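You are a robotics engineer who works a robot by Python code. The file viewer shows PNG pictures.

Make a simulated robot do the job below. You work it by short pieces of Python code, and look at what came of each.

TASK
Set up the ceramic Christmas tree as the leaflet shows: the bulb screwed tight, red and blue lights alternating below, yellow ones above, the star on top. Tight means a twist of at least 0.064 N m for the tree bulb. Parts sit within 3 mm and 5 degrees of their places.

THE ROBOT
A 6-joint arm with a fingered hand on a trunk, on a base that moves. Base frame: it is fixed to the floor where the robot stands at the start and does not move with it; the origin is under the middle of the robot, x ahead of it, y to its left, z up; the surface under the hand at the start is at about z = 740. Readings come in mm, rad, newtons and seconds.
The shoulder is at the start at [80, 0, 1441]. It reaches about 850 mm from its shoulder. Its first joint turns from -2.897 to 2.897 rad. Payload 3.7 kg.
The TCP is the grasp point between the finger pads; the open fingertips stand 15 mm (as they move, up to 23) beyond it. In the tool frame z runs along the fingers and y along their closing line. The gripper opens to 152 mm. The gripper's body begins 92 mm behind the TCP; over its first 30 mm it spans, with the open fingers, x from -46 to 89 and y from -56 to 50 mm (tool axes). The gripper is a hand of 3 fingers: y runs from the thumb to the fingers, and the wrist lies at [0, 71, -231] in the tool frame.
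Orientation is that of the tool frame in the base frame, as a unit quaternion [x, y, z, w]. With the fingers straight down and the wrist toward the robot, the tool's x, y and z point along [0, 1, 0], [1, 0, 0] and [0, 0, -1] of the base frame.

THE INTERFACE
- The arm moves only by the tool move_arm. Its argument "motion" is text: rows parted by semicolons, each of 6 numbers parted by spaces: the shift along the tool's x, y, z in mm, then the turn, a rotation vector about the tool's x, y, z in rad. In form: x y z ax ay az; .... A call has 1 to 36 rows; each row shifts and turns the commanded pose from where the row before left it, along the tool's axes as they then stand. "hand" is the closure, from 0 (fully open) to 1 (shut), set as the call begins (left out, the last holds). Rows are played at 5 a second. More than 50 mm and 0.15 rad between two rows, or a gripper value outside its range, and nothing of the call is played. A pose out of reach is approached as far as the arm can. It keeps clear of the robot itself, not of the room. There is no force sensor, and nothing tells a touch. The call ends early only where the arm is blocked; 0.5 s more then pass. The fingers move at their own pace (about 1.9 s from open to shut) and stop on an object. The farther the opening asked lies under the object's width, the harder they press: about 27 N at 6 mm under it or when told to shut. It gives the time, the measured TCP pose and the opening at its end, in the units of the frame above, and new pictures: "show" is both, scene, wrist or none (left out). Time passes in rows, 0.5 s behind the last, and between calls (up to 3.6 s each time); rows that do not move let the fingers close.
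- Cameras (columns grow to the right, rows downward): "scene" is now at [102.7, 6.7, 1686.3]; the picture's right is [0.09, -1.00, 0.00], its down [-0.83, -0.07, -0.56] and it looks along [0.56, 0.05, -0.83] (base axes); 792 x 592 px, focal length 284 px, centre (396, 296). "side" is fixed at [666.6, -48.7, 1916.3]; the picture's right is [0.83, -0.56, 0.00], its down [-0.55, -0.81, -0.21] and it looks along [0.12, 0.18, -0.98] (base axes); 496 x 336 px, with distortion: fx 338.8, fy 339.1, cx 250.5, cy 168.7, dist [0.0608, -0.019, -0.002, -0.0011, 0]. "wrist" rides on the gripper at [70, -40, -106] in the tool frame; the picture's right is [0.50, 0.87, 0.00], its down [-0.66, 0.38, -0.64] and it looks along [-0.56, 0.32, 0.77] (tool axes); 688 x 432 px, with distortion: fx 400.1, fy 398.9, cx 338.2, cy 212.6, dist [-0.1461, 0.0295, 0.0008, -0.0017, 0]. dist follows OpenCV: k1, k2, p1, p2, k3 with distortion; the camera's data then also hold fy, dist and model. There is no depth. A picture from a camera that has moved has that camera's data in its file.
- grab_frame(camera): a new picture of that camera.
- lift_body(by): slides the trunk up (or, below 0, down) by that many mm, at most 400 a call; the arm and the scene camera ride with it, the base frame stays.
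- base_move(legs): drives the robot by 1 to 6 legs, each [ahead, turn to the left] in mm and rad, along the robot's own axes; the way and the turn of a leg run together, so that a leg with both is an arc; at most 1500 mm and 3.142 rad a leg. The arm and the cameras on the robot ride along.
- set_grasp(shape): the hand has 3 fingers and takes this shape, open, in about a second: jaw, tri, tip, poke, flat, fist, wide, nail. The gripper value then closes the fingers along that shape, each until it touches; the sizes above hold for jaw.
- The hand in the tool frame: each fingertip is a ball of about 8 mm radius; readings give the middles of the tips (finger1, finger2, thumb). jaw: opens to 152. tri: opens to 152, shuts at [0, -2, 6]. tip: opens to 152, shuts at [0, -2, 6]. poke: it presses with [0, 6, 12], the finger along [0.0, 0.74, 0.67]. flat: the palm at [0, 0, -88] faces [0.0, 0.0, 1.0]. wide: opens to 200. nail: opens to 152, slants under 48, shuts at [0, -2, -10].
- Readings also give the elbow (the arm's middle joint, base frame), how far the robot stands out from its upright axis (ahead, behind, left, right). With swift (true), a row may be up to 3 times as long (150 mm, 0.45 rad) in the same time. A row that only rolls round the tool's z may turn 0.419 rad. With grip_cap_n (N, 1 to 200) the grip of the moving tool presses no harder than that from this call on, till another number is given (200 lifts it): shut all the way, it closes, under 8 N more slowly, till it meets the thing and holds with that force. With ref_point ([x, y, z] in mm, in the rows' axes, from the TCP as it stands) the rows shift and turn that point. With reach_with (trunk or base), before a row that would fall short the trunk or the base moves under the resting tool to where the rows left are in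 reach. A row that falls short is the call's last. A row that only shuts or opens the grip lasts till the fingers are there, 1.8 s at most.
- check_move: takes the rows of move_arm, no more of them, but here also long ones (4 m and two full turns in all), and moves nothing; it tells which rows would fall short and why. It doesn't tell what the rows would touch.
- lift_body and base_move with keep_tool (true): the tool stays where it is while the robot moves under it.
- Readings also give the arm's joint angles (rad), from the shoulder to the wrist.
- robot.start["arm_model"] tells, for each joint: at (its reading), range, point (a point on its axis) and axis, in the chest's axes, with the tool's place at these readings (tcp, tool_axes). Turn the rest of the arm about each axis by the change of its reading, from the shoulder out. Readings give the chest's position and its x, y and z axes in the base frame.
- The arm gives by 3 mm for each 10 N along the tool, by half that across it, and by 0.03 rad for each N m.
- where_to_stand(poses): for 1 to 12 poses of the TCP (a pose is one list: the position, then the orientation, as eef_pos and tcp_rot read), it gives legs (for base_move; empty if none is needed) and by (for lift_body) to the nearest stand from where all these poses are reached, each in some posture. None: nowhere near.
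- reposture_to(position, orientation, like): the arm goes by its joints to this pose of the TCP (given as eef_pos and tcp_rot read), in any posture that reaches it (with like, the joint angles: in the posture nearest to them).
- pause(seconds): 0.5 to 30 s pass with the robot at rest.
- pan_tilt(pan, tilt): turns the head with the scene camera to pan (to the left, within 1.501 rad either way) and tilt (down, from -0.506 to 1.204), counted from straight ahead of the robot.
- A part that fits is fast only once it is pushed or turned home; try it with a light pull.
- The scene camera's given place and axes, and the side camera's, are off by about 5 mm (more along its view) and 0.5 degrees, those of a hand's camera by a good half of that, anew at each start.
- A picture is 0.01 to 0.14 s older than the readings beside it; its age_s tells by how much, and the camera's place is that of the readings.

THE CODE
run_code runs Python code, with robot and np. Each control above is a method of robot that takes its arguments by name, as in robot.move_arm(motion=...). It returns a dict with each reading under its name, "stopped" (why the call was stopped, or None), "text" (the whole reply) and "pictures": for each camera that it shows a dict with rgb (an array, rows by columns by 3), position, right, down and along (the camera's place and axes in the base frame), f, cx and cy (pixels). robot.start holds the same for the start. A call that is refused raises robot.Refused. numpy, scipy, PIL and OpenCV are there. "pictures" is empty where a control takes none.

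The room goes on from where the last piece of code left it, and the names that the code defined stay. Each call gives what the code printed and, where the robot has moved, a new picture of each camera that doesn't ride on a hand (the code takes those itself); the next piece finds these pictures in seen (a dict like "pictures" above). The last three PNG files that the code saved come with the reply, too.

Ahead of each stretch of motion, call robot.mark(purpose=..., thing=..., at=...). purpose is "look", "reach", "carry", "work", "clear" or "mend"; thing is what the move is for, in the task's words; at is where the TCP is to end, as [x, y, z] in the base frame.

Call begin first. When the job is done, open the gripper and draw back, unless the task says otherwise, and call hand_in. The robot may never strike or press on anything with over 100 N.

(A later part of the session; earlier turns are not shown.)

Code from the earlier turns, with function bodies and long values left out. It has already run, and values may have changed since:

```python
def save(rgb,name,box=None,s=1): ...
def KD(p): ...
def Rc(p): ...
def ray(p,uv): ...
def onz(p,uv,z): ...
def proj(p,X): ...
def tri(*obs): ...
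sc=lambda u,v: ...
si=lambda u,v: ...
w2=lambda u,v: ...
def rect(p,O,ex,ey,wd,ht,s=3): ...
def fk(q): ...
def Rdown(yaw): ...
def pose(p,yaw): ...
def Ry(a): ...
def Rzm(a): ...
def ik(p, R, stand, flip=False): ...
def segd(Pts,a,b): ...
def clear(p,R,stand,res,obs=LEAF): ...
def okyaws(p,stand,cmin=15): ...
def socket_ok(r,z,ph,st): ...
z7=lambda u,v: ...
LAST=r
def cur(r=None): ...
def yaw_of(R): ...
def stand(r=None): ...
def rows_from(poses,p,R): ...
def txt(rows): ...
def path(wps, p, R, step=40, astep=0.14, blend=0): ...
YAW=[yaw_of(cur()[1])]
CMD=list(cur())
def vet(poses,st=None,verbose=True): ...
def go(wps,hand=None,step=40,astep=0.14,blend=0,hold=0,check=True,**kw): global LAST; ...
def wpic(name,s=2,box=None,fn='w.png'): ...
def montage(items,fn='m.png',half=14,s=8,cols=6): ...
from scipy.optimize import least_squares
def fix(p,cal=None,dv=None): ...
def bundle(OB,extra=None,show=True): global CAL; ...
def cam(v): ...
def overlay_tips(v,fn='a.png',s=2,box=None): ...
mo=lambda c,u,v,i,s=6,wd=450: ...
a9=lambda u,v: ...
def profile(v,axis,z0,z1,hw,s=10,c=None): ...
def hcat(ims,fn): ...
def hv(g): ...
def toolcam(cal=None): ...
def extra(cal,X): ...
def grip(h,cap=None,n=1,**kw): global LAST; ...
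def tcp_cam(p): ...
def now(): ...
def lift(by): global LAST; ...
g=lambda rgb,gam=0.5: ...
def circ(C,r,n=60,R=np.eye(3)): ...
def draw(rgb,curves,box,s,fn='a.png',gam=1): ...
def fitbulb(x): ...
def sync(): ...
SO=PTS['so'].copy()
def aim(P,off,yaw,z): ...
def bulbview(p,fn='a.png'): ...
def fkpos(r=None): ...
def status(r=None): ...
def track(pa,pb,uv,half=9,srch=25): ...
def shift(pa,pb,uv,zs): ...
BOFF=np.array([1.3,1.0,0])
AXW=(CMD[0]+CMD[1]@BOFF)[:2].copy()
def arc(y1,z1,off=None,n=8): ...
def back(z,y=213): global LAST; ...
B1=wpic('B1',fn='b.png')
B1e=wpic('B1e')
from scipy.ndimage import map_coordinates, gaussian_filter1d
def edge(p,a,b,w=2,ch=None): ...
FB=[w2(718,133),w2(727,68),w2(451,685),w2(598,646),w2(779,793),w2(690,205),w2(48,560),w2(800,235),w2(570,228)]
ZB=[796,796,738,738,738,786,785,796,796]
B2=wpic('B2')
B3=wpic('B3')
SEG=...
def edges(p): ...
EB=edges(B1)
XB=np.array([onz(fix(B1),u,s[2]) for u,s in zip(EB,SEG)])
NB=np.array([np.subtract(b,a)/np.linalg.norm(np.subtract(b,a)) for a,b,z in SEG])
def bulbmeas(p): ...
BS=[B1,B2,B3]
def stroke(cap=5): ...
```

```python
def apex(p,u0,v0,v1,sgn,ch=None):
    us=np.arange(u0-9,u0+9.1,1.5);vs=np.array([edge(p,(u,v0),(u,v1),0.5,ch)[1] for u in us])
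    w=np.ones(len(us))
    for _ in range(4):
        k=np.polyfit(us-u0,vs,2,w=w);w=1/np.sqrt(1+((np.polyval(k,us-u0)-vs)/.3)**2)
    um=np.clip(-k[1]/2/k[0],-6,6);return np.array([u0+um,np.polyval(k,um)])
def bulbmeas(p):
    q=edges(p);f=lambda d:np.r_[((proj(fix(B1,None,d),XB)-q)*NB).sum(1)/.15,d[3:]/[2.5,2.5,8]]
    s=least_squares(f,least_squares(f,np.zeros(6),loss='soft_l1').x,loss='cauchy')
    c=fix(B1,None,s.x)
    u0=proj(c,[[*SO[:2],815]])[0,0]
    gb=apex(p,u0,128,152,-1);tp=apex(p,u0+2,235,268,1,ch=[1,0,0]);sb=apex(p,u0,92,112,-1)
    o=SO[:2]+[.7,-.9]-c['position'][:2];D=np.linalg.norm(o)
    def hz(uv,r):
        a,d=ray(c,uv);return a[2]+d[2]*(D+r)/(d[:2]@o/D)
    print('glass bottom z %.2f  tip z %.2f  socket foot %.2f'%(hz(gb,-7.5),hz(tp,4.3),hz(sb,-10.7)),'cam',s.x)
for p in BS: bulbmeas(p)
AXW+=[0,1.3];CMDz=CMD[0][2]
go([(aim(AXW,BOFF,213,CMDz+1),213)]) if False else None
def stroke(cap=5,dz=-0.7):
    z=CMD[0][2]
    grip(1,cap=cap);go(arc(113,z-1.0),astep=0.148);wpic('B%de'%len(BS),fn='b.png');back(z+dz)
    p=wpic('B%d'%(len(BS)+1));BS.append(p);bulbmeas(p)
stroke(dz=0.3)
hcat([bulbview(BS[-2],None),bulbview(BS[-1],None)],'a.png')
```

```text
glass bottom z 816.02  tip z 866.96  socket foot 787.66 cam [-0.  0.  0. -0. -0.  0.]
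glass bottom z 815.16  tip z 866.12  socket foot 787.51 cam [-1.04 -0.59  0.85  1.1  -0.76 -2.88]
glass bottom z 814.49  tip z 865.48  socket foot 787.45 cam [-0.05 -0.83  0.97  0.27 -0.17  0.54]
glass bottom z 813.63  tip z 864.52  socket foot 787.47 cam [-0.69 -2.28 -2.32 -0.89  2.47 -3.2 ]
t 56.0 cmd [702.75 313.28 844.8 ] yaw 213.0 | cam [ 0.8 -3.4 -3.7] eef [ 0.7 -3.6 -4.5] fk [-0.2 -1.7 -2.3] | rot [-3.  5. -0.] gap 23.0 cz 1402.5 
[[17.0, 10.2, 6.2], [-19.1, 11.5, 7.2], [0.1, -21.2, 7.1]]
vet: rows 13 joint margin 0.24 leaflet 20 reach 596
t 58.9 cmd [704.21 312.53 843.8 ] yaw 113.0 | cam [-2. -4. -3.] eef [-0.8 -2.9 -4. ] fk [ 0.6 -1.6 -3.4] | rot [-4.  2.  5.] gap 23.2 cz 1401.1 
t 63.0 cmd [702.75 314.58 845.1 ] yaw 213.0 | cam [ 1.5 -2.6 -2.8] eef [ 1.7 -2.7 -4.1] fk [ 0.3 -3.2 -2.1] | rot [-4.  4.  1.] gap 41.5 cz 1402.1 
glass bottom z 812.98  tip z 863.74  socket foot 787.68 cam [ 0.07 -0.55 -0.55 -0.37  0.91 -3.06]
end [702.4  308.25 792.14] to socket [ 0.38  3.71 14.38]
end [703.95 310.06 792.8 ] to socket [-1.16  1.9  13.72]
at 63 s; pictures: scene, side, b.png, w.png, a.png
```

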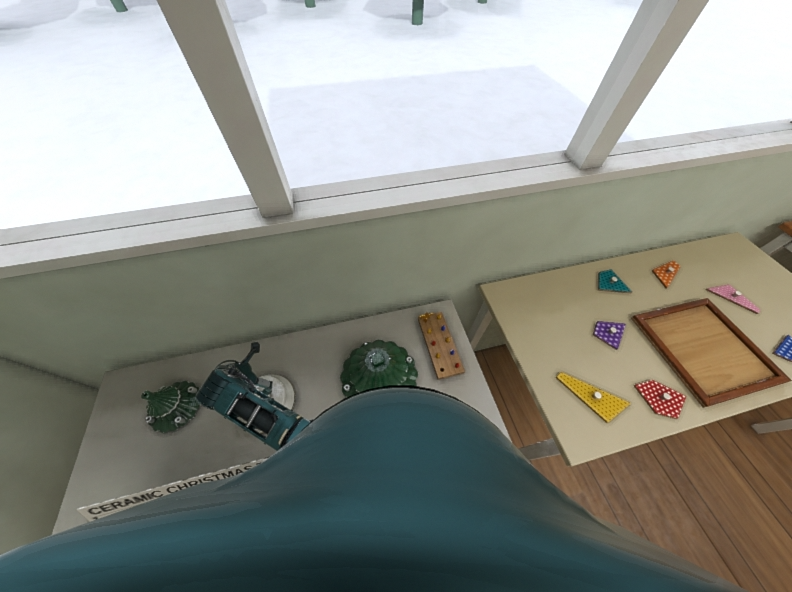

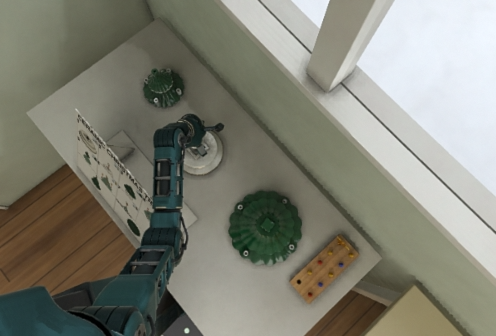

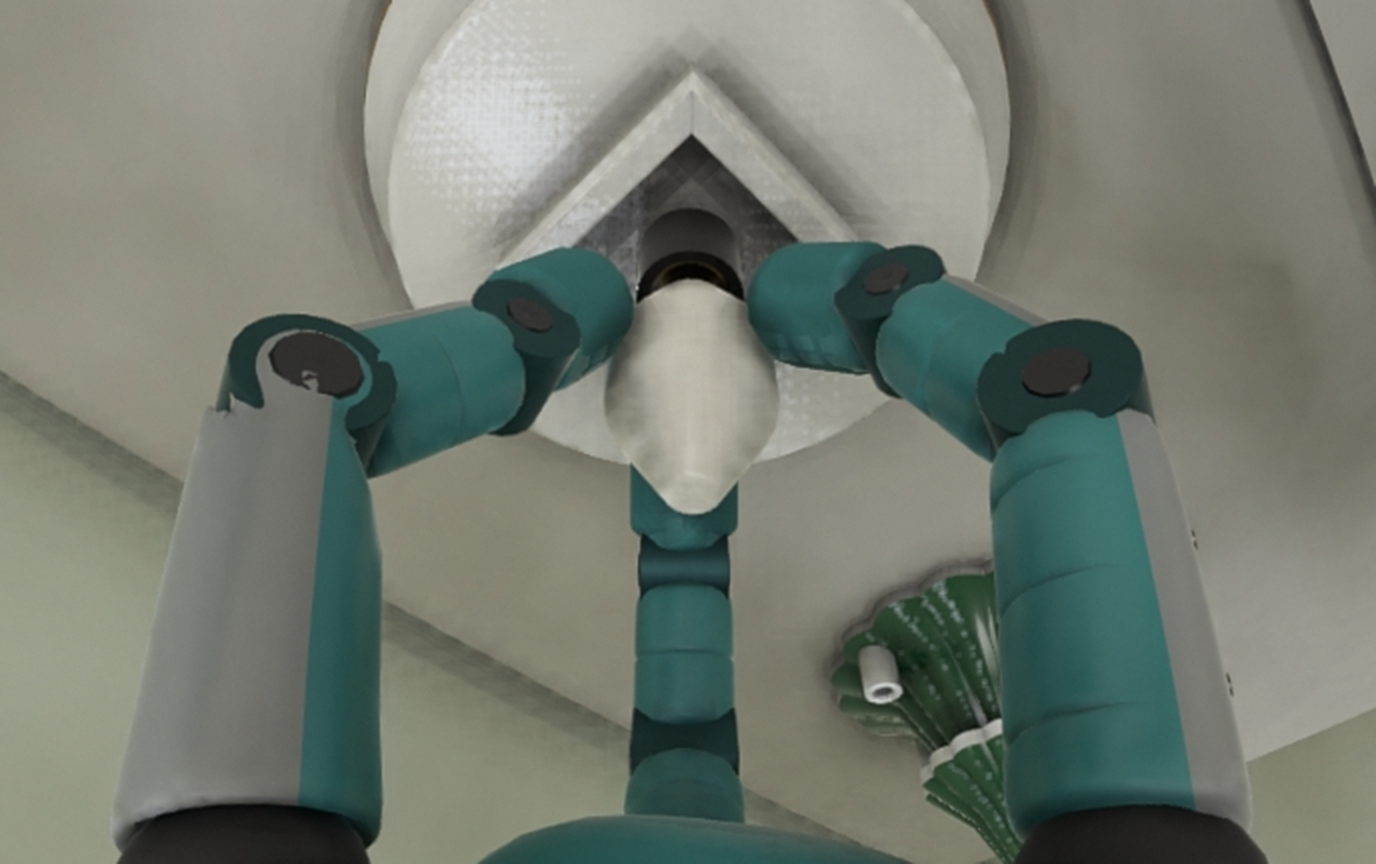

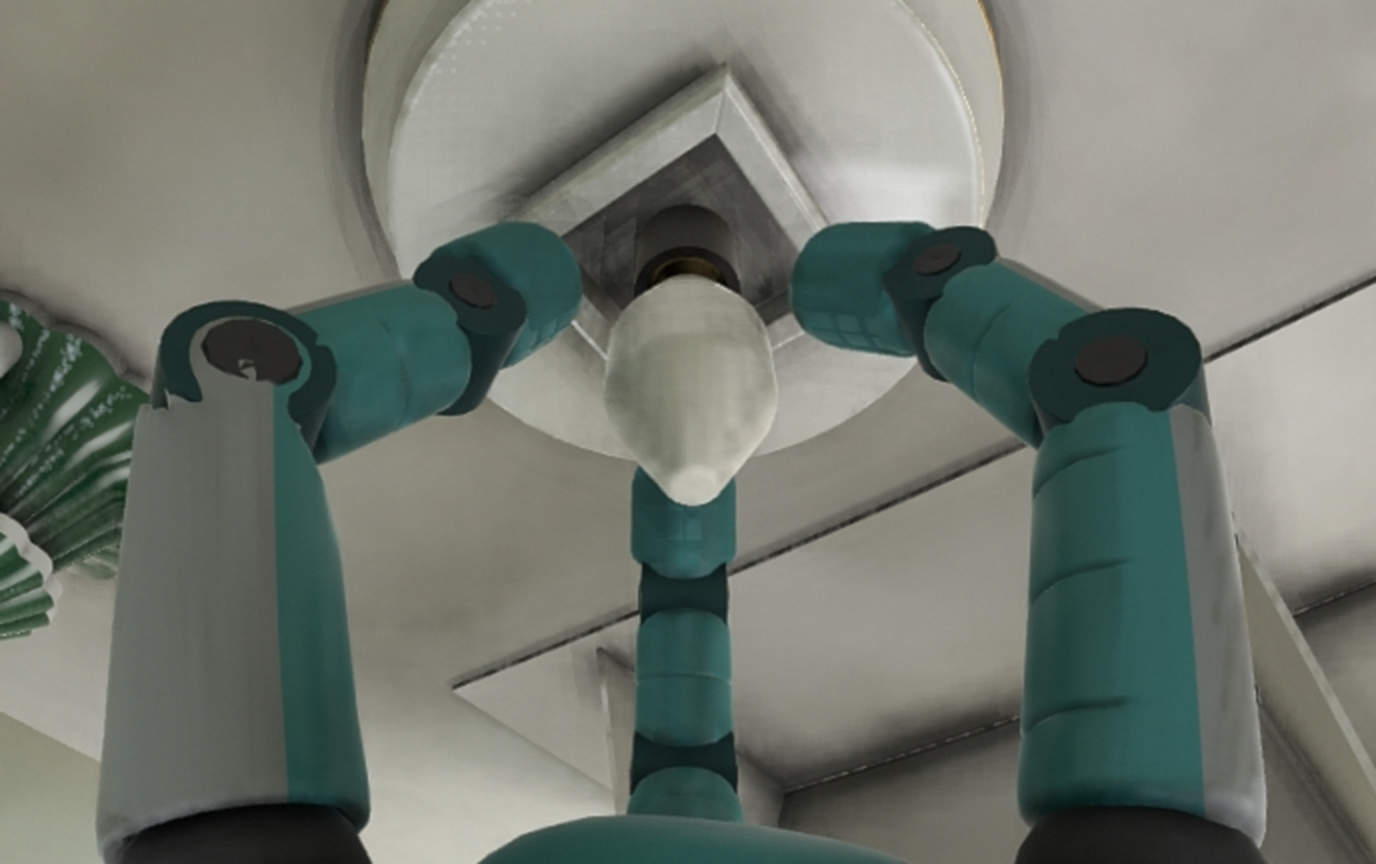

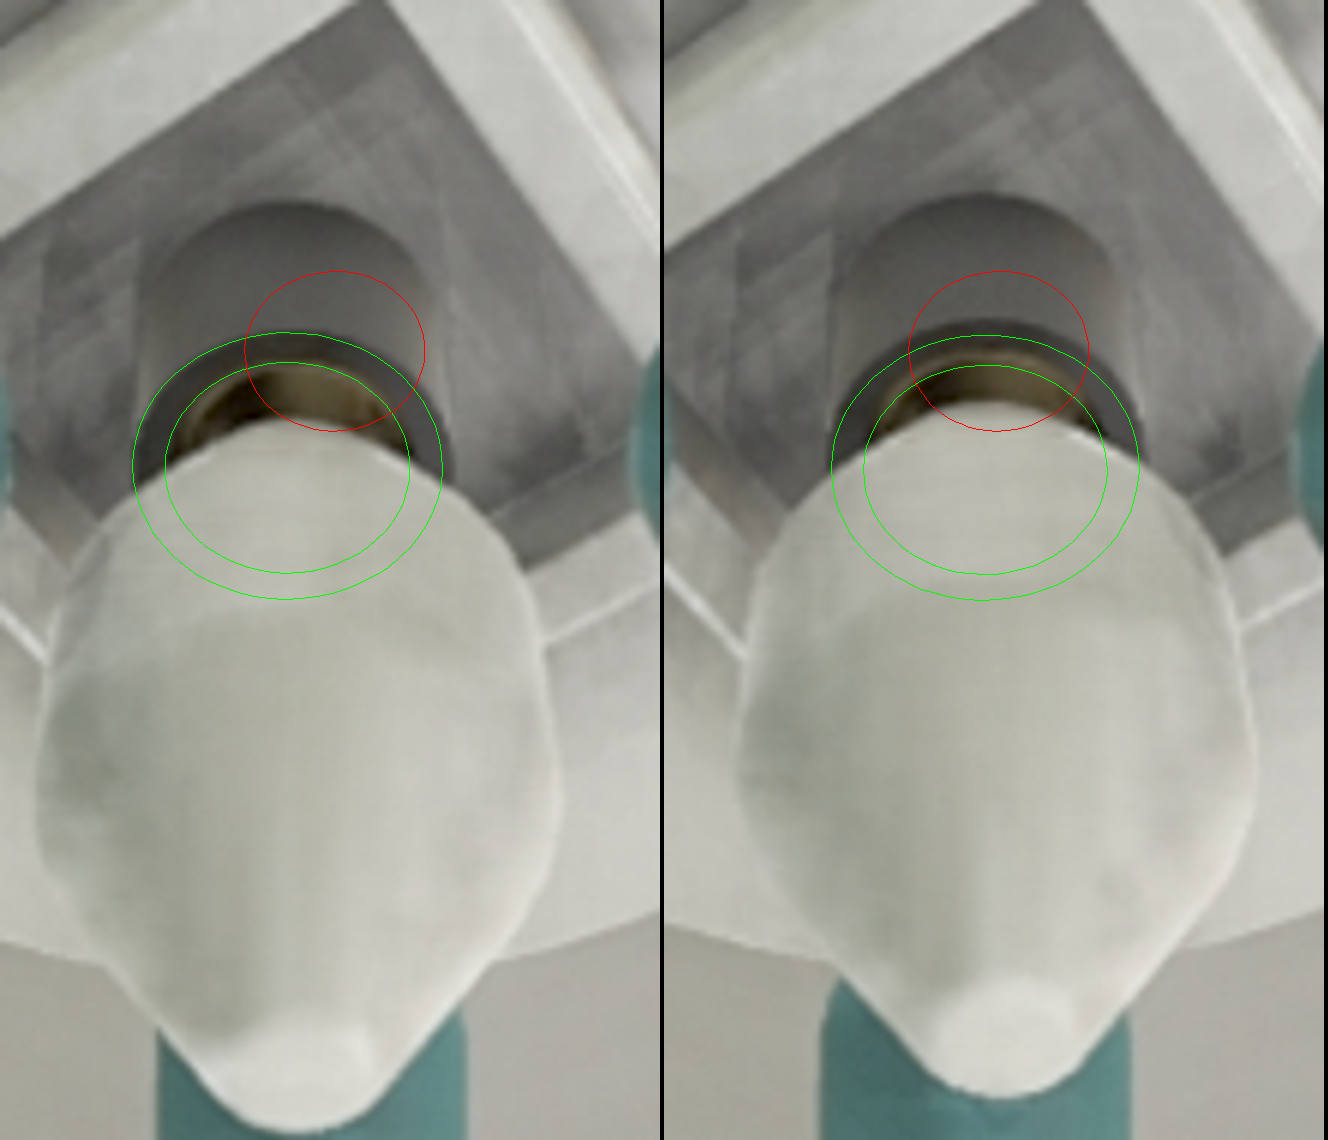

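```python
def bulbmeas(p,quiet=False):
    q=edges(p);f=lambda d:np.r_[((proj(fix(B1,None,d),XB)-q)*NB).sum(1)/.15,d[3:]/[2.5,2.5,15]]
    s=least_squares(f,least_squares(f,np.zeros(6),loss='soft_l1').x,loss='cauchy')
    c=fix(B1,None,s.x)
    u0=proj(c,[[*SO[:2],815]])[0,0]
    gb=apex(p,u0,130,152,-1);tp=apex(p,u0+2,235,268,1,ch=[1,0,0]);sb=apex(p,u0,92,115,-1)
    o=SO[:2]+[.7,-.9]-c['position'][:2];D=np.linalg.norm(o)
    def hz(uv,r):
        a,d=ray(c,uv);return a[2]+d[2]*(D+r)/(d[:2]@o/D)
    if not quiet: print('glass bottom z %.2f  tip z %.2f  socket foot %.2f'%(hz(gb,-7.5),hz(tp,4.3),hz(sb,-10.7)),'cam',s.x)
    return hz(tp,4.3),s.x
for k in range(3):
    h0,d0=bulbmeas(BS[-1],True)
    stroke(dz=-0.6)
    h1,d1=bulbmeas(BS[-1],True);print('  descent %.2f'%(h0-h1))
    if h0-h1<0.5 or abs(d1[5])>15 or np.linalg.norm(d1[:2])>2.5: break
hcat([bulbview(BS[-2],None),bulbview(BS[-1],None)],'a.png')
```

```text
t 64.5 cmd [702.75 314.58 845.1 ] yaw 213.0 | cam [ 1.8 -2.  -2.5] eef [ 1.7 -2.7 -4.5] fk [ 0.7 -2.9 -2.1] | rot [-3.  3. -1.] gap 23.3 cz 1402.1 
[[18.1, 11.2, 5.9], [-19.1, 11.4, 5.9], [0.0, -20.2, 6.4]]
vet: rows 13 joint margin 0.24 leaflet 21 reach 597
t 67.6 cmd [704.21 312.53 844.1 ] yaw 113.0 | cam [-0.7 -3.3 -1.2] eef [ 0.4 -1.9 -2. ] fk [-0.1 -2.7 -2. ] | rot [1. 7. 3.] gap 24.9 cz 1401.6 
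t 71.6 cmd [702.75 314.58 844.5 ] yaw 213.0 | cam [ 1.9 -4.8 -3.8] eef [ 1.3 -4.2 -4.3] fk [ 1.7 -3.3 -2.7] | rot [-0.  1.  7.] gap 42.0 cz 1401.7 
glass bottom z 812.23  tip z 862.99  socket foot 787.48 cam [-0.3  -1.78 -2.27  0.5  -0.26  1.2 ]
  descent 0.75
t 73.0 cmd [702.75 314.58 844.5 ] yaw 213.0 | cam [ 1.  -4.2 -3.8] eef [ 1.2 -4.1 -4.4] fk [ 1.8 -3.2 -2.6] | rot [1. 2. 3.] gap 23.8 cz 1401.7 
[[16.5, 9.8, 5.6], [-19.0, 10.9, 7.1], [0.0, -20.9, 6.4]]
vet: rows 13 joint margin 0.24 leaflet 20 reach 596
t 76.5 cmd [704.21 312.53 843.5 ] yaw 113.0 | cam [ 0.1 -3.6 -2.2] eef [-1.3 -1.7 -3.5] fk [-0.7 -2.3 -2.1] | rot [-1.  3. -0.] gap 23.5 cz 1401.8 
t 80.5 cmd [702.75 314.58 843.9 ] yaw 213.0 | cam [ 0.7 -5.3 -2. ] eef [ 0.6 -4.7 -3. ] fk [ 0.2 -4.3 -3. ] | rot [-2.  2.  9.] gap 42.9 cz 1401.4 
glass bottom z 811.49  tip z 862.21  socket foot 787.52 cam [-0.45 -1.94 -2.81 -0.55  0.16  4.16]
  descent 0.78
t 81.8 cmd [702.75 314.58 843.9 ] yaw 213.0 | cam [ 0.5 -4.4 -2.8] eef [ 0.5 -5.1 -2.9] fk [ 0.1 -5.1 -3.4] | rot [-1.  4.  5.] gap 27.5 cz 1401.4 
[[17.4, 10.3, 5.3], [-18.8, 10.7, 5.5], [-0.3, -22.6, 6.1]]
vet: rows 13 joint margin 0.24 leaflet 20 reach 597
t 85.1 cmd [704.21 312.53 842.9 ] yaw 113.0 | cam [-0.3 -4.  -3.2] eef [-1.5 -3.  -4.1] fk [ 0.  -4.3 -4. ] | rot [2. 4. 1.] gap 27.5 cz 1400.3 
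t 89.2 cmd [702.75 314.58 843.3 ] yaw 213.0 | cam [-0.  -6.1 -1.5] eef [ 0.5 -4.8 -4.3] fk [ 0.8 -4.7 -2.4] | rot [-3.  0.  5.] gap 42.5 cz 1401.7 
glass bottom z 814.19  tip z 863.16  socket foot 791.10 cam [ -1.73   7.82  -2.92 -40.31   0.3   18.9 ]
  descent -0.95
end [703.3  307.54 792.4 ] to socket [-0.51  4.42 14.12]
end [702.63 306.7  792.33] to socket [ 0.16  5.26 14.19]
at 89 s; pictures: scene, side, b.png, w.png, a.png
```

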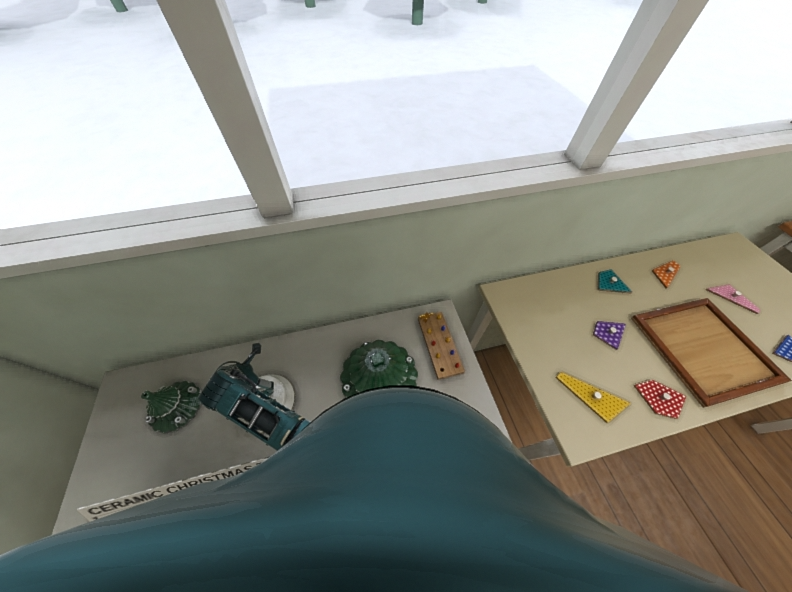

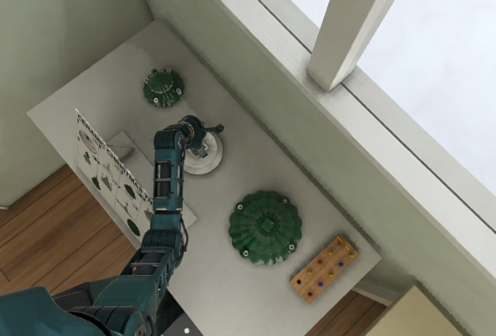

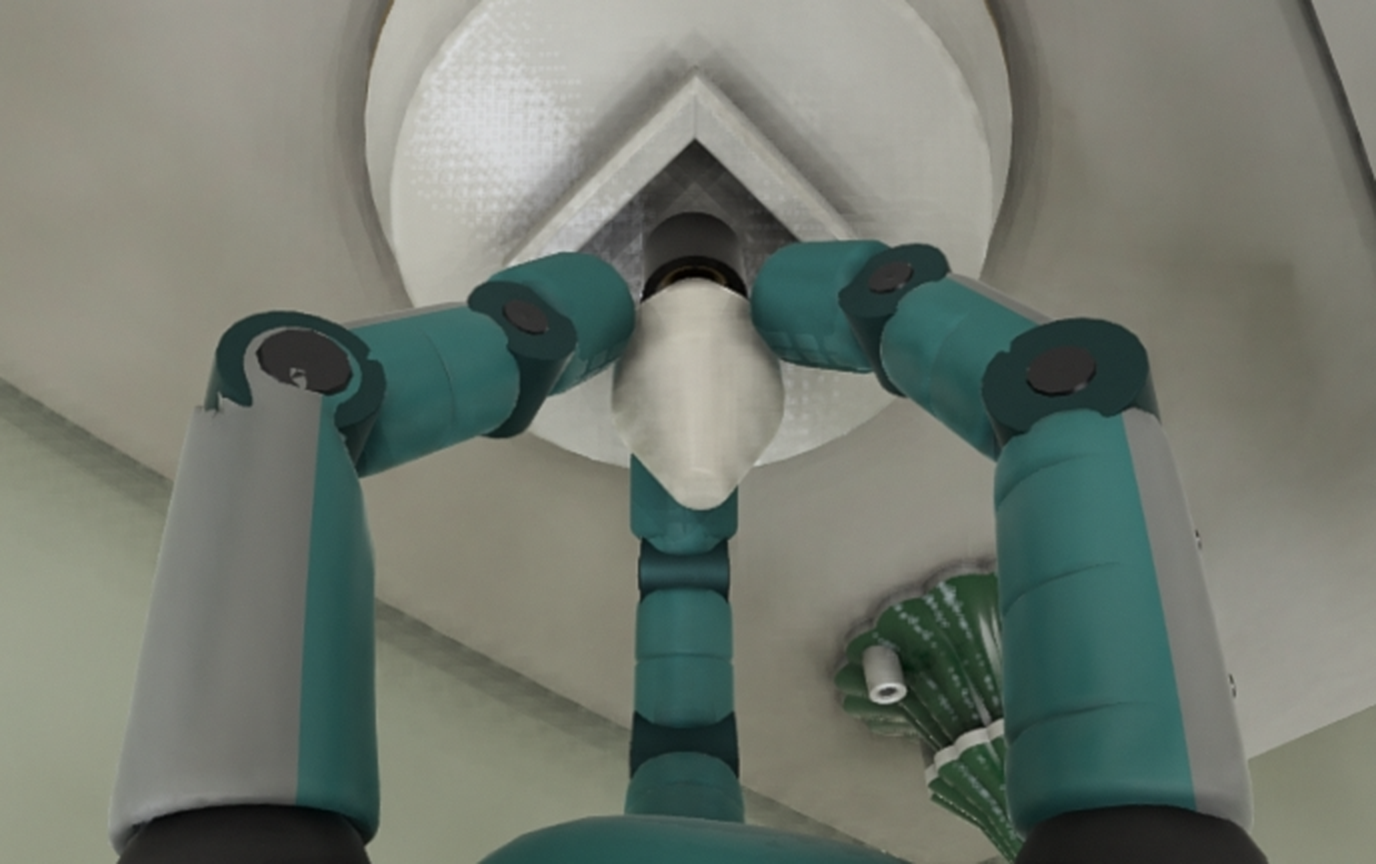

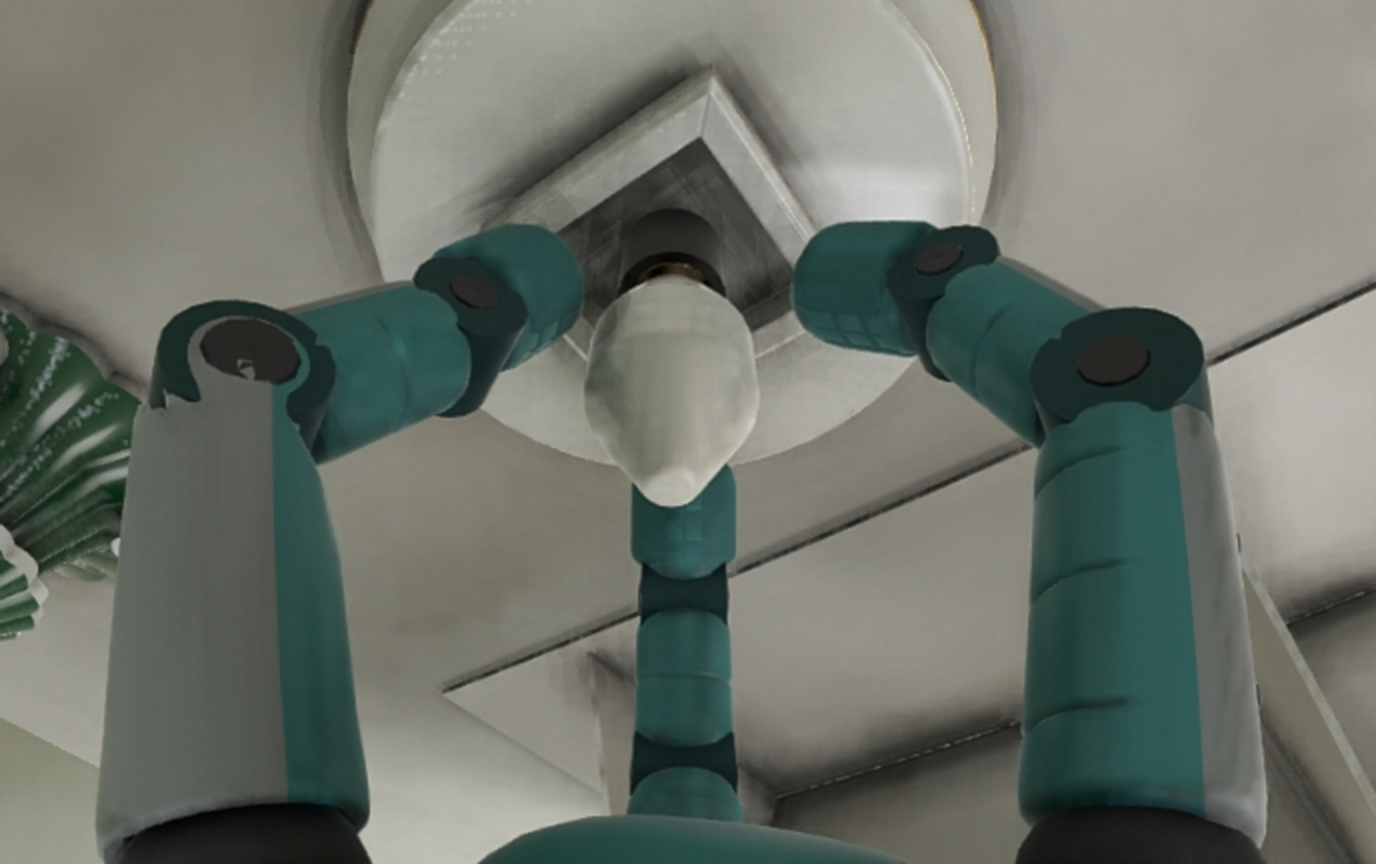

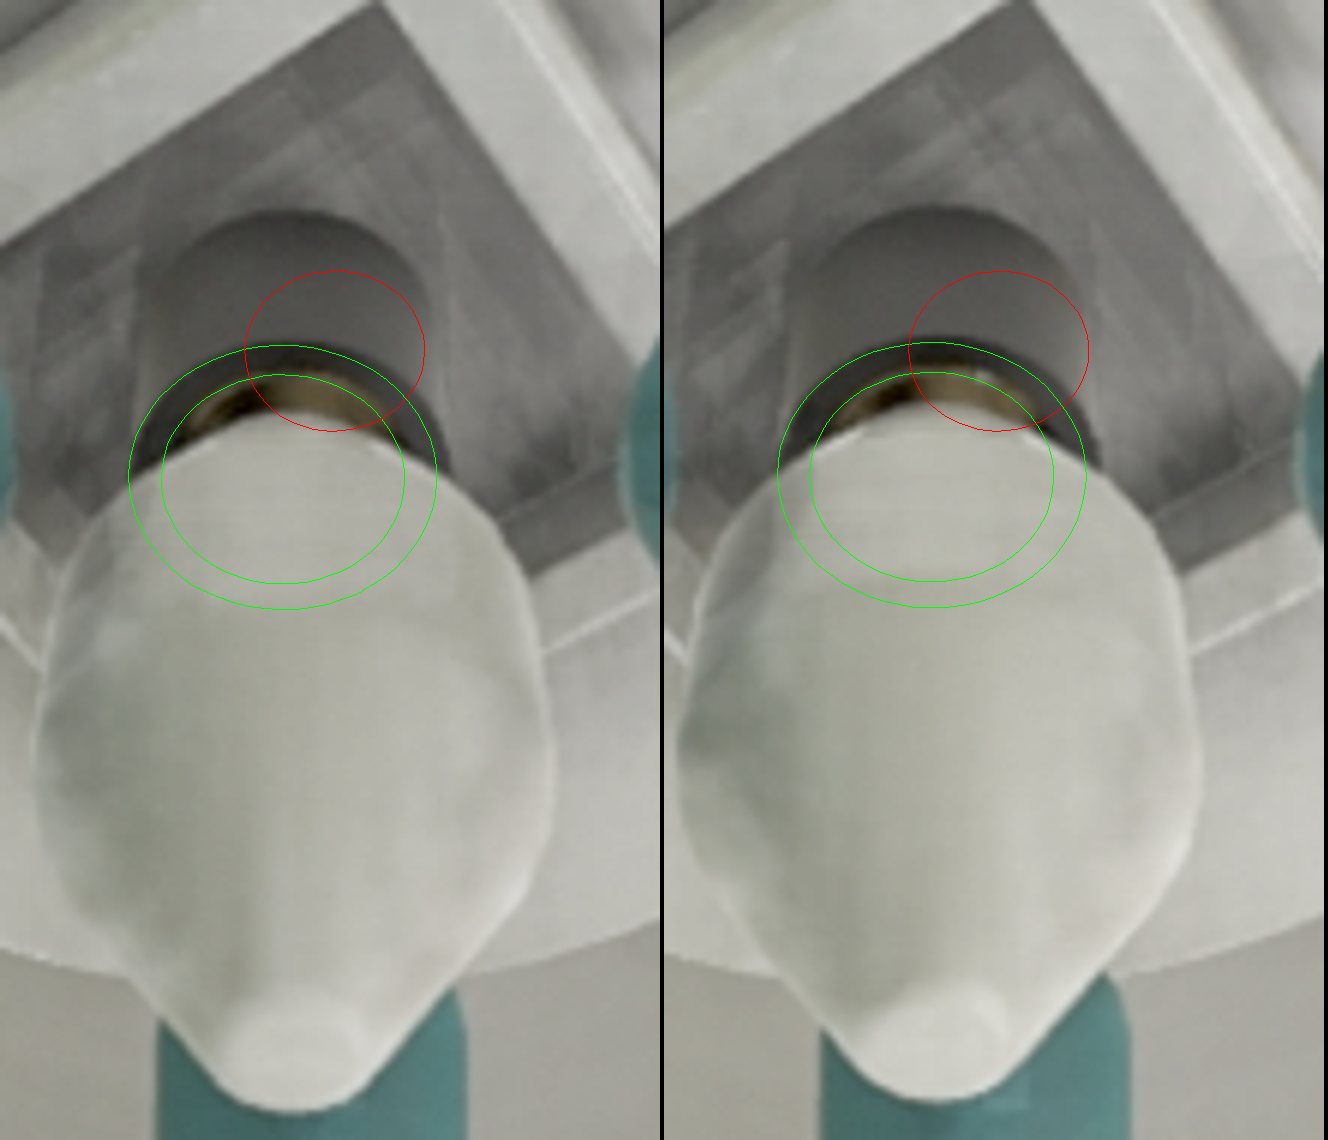

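```python
def bulbmeas(p,quiet=False):
    c=fix(p)
    for hw in (7,3.5):
        pr=proj(c,XB);q=np.array([edge(p,a-n*hw,a+n*hw,2) for a,n in zip(pr,NB)])
        f=lambda d:np.r_[((proj(fix(B1,None,d),XB)-q)*NB).sum(1)/.15,d[3:]/[2.5,2.5,25]]
        d0=np.r_[p['position']-B1['position'],0,0,0]
        s=least_squares(f,least_squares(f,d0,loss='soft_l1').x,loss='cauchy');c=fix(B1,None,s.x)
    u0=proj(c,[[SO[0]+.7,SO[1]-.9,815]])[0,0]
    gb=apex(p,u0,130,152,-1);tp=apex(p,proj(c,[[SO[0]+.7,SO[1]-.9,862]])[0,0],235,268,1,ch=[1,0,0]);sb=apex(p,u0,92,115,-1)
    o=SO[:2]+[.7,-.9]-c['position'][:2];D=np.linalg.norm(o)
    def hz(uv,r):
        a,d=ray(c,uv);return a[2]+d[2]*(D+r)/(d[:2]@o/D)
    if not quiet: print('glass bottom z %.2f  tip z %.2f  socket foot %.2f'%(hz(gb,-7.5),hz(tp,4.3),hz(sb,-10.7)),'cam',s.x)
    return hz(tp,4.3),s.x
for p in BS: bulbmeas(p)
```

```text
glass bottom z 816.02  tip z 866.99  socket foot 787.70 cam [-0.05 -0.04  0.02 -0.21 -0.09 -1.24]
glass bottom z 815.40  tip z 866.29  socket foot 787.66 cam [-1.17 -0.23  0.98 -0.2  -1.6  -1.63]
glass bottom z 814.56  tip z 865.53  socket foot 787.55 cam [-0.04 -0.55  0.98 -0.11 -0.42  2.82]
glass bottom z 813.63  tip z 864.51  socket foot 787.47 cam [-0.67 -2.05 -2.38 -1.02  2.26 -1.16]
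glass bottom z 812.95  tip z 863.71  socket foot 787.66 cam [ 0.03 -0.68 -0.62 -0.34  1.2  -4.98]
glass bottom z 812.22  tip z 862.93  socket foot 787.51 cam [-0.12 -1.69 -2.39  0.51  0.8   1.99]
glass bottom z 811.51  tip z 862.24  socket foot 787.56 cam [-0.5  -2.16 -2.78  0.58 -0.12  3.61]
glass bottom z 810.75  tip z 861.32  socket foot 787.47 cam [-1.6  -2.95 -3.56  0.46  0.16  2.35]
at 89 s; pictures: none, as the robot has not moved
```

```python
def stroke(cap=5):
    global LAST,AXW
    h,d=bulbmeas(BS[-1],True)
    corr=np.array([-d[0]-0.3,-d[1]+0.3,0])
    corr[2]=np.clip((h-866.9+2.0)-d[2],-1.5,1.5)
    if np.linalg.norm(corr[:2])<1.2: corr[:]=0
    AXW=AXW+corr[:2]
    LAST=robot.move_arm(motion=txt([np.r_[CMD[1].T@corr,0,0,0]]+([np.zeros(6)]*4 if corr.any() else [])),hand=1.0,grip_cap_n=cap);CMD[0]=CMD[0]+corr;status()
    z=CMD[0][2]
    go(arc(113,z-0.8),astep=0.148);wpic('B%de'%len(BS),fn='b.png')
    AXW=AXW+[0,0.7];back(z-0.5)
    p=wpic('B%d'%(len(BS)+1));BS.append(p);h1,d1=bulbmeas(p);print('  descent %.2f'%(h-h1));return h-h1,d1
for k in range(2):
    dh,d1=stroke()
    if dh<0.55 or abs(d1[5])>15: break
hcat([bulbview(BS[-2],None),bulbview(BS[-1],None)],'a.png')
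```

```text
t 90.7 cmd [704.05 317.83 843.27] yaw 213.0 | cam [ 0.1 -6.1 -2.6] eef [ 0.  -4.5 -4.7] fk [ 0.1 -5.3 -3.7] | rot [-2.  2.  2.] gap 26.5 cz 1401.7 
vet: rows 13 joint margin 0.27 leaflet 21 reach 600
t 93.9 cmd [705.51 315.78 842.47] yaw 113.0 | cam [-0.3 -5.7 -3.4] eef [-0.7 -5.8 -5.3] fk [-1.2 -4.6 -4.8] | rot [-2.  4.  4.] gap 26.8 cz 1400.8 
t 98.0 cmd [704.05 318.53 842.77] yaw 213.0 | cam [ 1.4 -5.7 -2.3] eef [-0.1 -6.2 -3.4] fk [ 1.4 -5.8 -3.9] | rot [3. 3. 0.] gap 41.6 cz 1400.8 
glass bottom z 810.00  tip z 860.63  socket foot 787.50 cam [ 0.69 -0.42 -4.41  5.78  2.46 -3.46]
  descent 0.69
t 99.2 cmd [703.06 319.25 842.91] yaw 213.0 | cam [-0.4 -7.  -2.6] eef [ 0.3 -6.5 -4.5] fk [ 0.5 -6.3 -5. ] | rot [1. 5. 1.] gap 24.9 cz 1400.8 
vet: rows 13 joint margin 0.27 leaflet 20 reach 600
t 102.2 cmd [704.52 317.2  842.11] yaw 113.0 | cam [ 0.7 -6.4 -3.5] eef [ 1.  -5.  -4.3] fk [ 1.2 -5.8 -4.9] | rot [2. 5. 3.] gap 26.0 cz 1400.8 
t 106.3 cmd [703.06 319.95 842.41] yaw 213.0 | cam [ 0.9 -7.3 -4.2] eef [ 1.1 -6.6 -5.1] fk [ 1.3 -6.2 -5.2] | rot [-1.  4.  5.] gap 41.6 cz 1400.8 
glass bottom z 809.14  tip z 859.70  socket foot 787.49 cam [-0.15  0.26 -6.64  2.9   3.49 -0.96]
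  descent 0.93
end [705.17 311.39 790.96] to socket [-2.39  0.57 15.56]
end [703.77 310.85 788.76] to socket [-0.99  1.11 17.76]
at 106 s; pictures: scene, side, b.png, w.png, a.png
```

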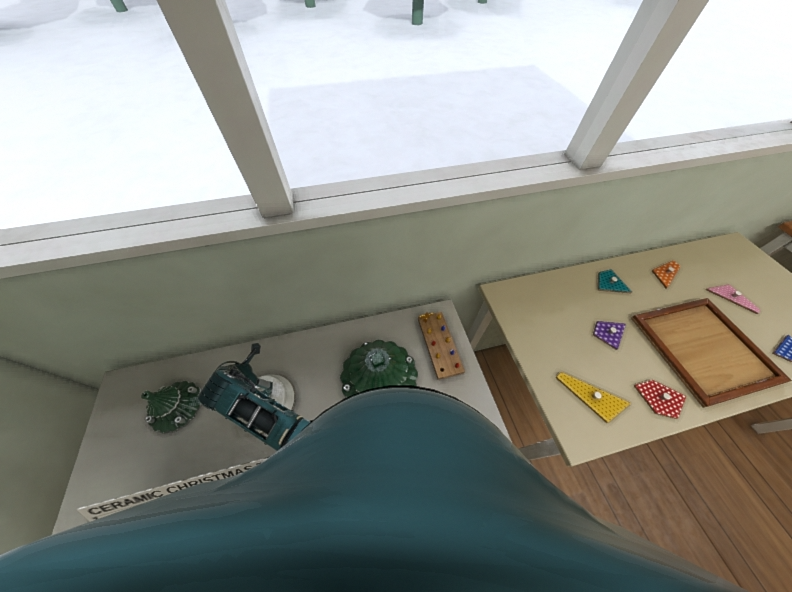

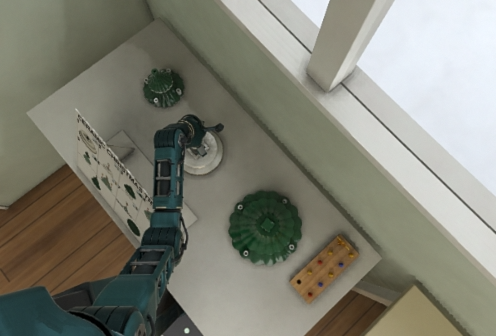

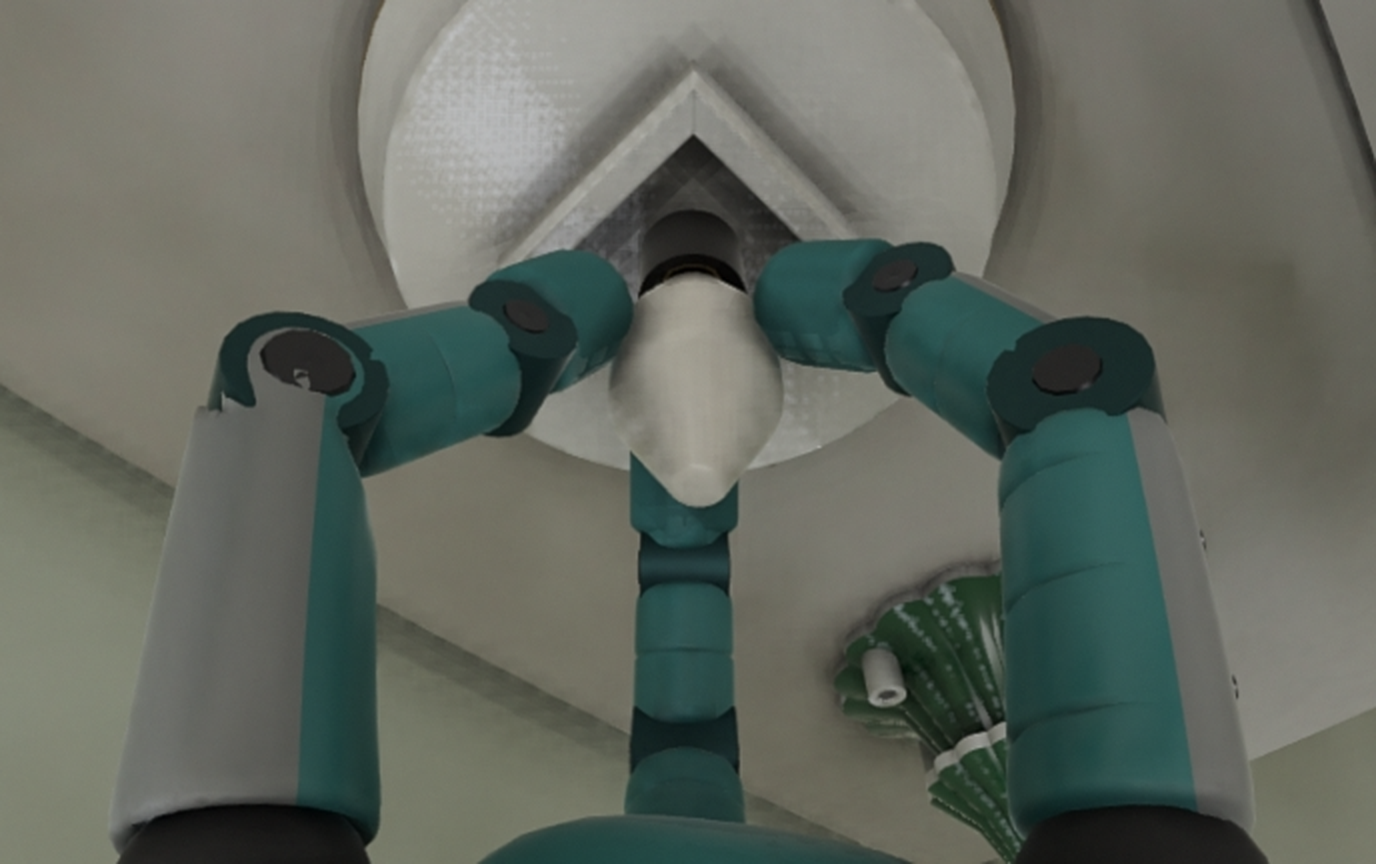

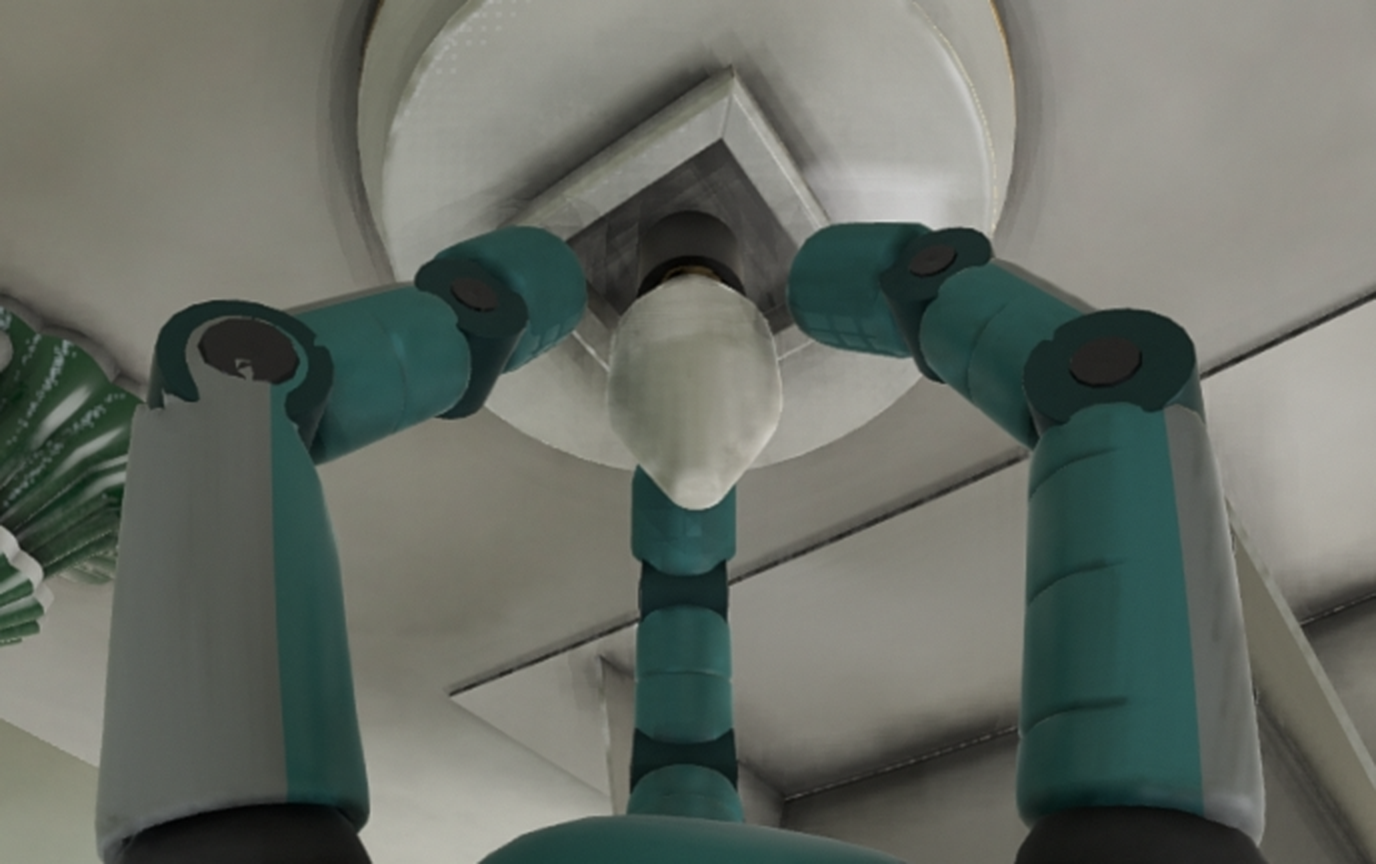

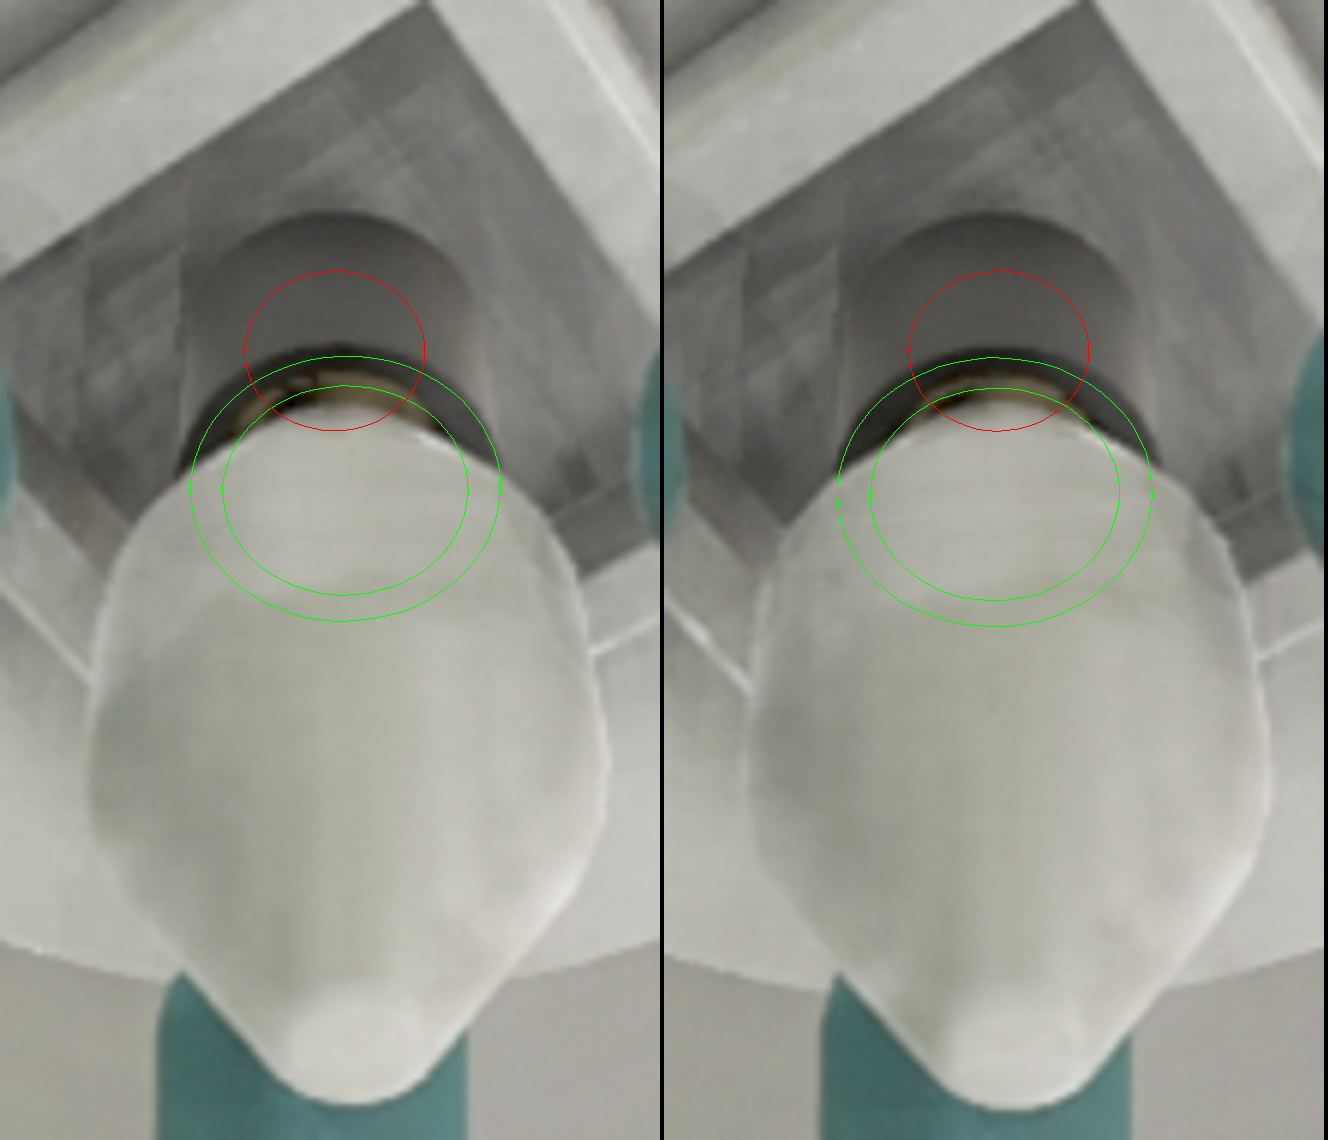

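```python
def meanpos():
    return np.mean([now()[0],cur()[0],fkpos()[0]],0)
def sync():
    CMD[0]=meanpos()
d=meanpos()-CMD[0];CMD[0]=CMD[0]+d;AXW=AXW+d[:2]
for k in range(2):
    dh,d1=stroke()
    if dh<0.6 or abs(d1[5])>15: break
hcat([bulbview(BS[-2],None),bulbview(BS[-1],None)],'a.png')
```

```text
t 107.6 cmd [704.18 313.21 837.59] yaw 213.0 | cam [ 0.1 -1.4 -0. ] eef [ 0.  -0.3 -0.5] fk [-0.3 -0.6 -1.2] | rot [-1.  4.  2.] gap 23.5 cz 1400.8 
vet: rows 13 joint margin 0.27 leaflet 18 reach 599
t 110.9 cmd [705.64 311.16 836.79] yaw 113.0 | cam [-0.7  0.2  1.8] eef [-0.2  1.8 -0.2] fk [ 0.5  0.  -0.2] | rot [-3.  6.  6.] gap 24.8 cz 1401.4 
t 114.9 cmd [704.18 313.91 837.09] yaw 213.0 | cam [-0.3 -1.1  0.4] eef [-1.1 -1.  -2. ] fk [-0.5 -0.7 -0.9] | rot [-5.  4.  0.] gap 41.1 cz 1401.4 
glass bottom z 808.48  tip z 859.08  socket foot 787.50 cam [-0.46  0.22 -7.4  -0.71  3.02 -4.61]
  descent 0.62
t 116.1 cmd [704.18 313.91 837.09] yaw 213.0 | cam [-0.  -1.2  0.1] eef [-0.8 -1.  -2.4] fk [-0.3 -0.6 -1.5] | rot [-4.  5. -3.] gap 25.9 cz 1401.3 
vet: rows 13 joint margin 0.28 leaflet 18 reach 600
t 119.1 cmd [705.64 311.86 836.29] yaw 113.0 | cam [ 0.  -0.4 -0.3] eef [-0.3 -0.1 -1. ] fk [ 0.6 -0.2 -1.3] | rot [-2.  3.  3.] gap 26.3 cz 1401.2 
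t 123.1 cmd [704.18 314.61 836.59] yaw 213.0 | cam [ 0.4 -1.9  0.2] eef [ 0.9 -1.3 -1.8] fk [ 2.3 -1.4 -1.3] | rot [-2.  2.  4.] gap 43.1 cz 1401.3 
glass bottom z 808.39  tip z 858.96  socket foot 787.61 cam [ 0.7   0.53 -8.38  1.7   0.41 -1.49]
  descent 0.11
end [703.57 310.86 788.04] to socket [-0.78  1.1  18.48]
end [704.35 310.84 787.27] to socket [-1.57  1.12 19.25]
at 123 s; pictures: scene, side, b.png, w.png, a.png
```

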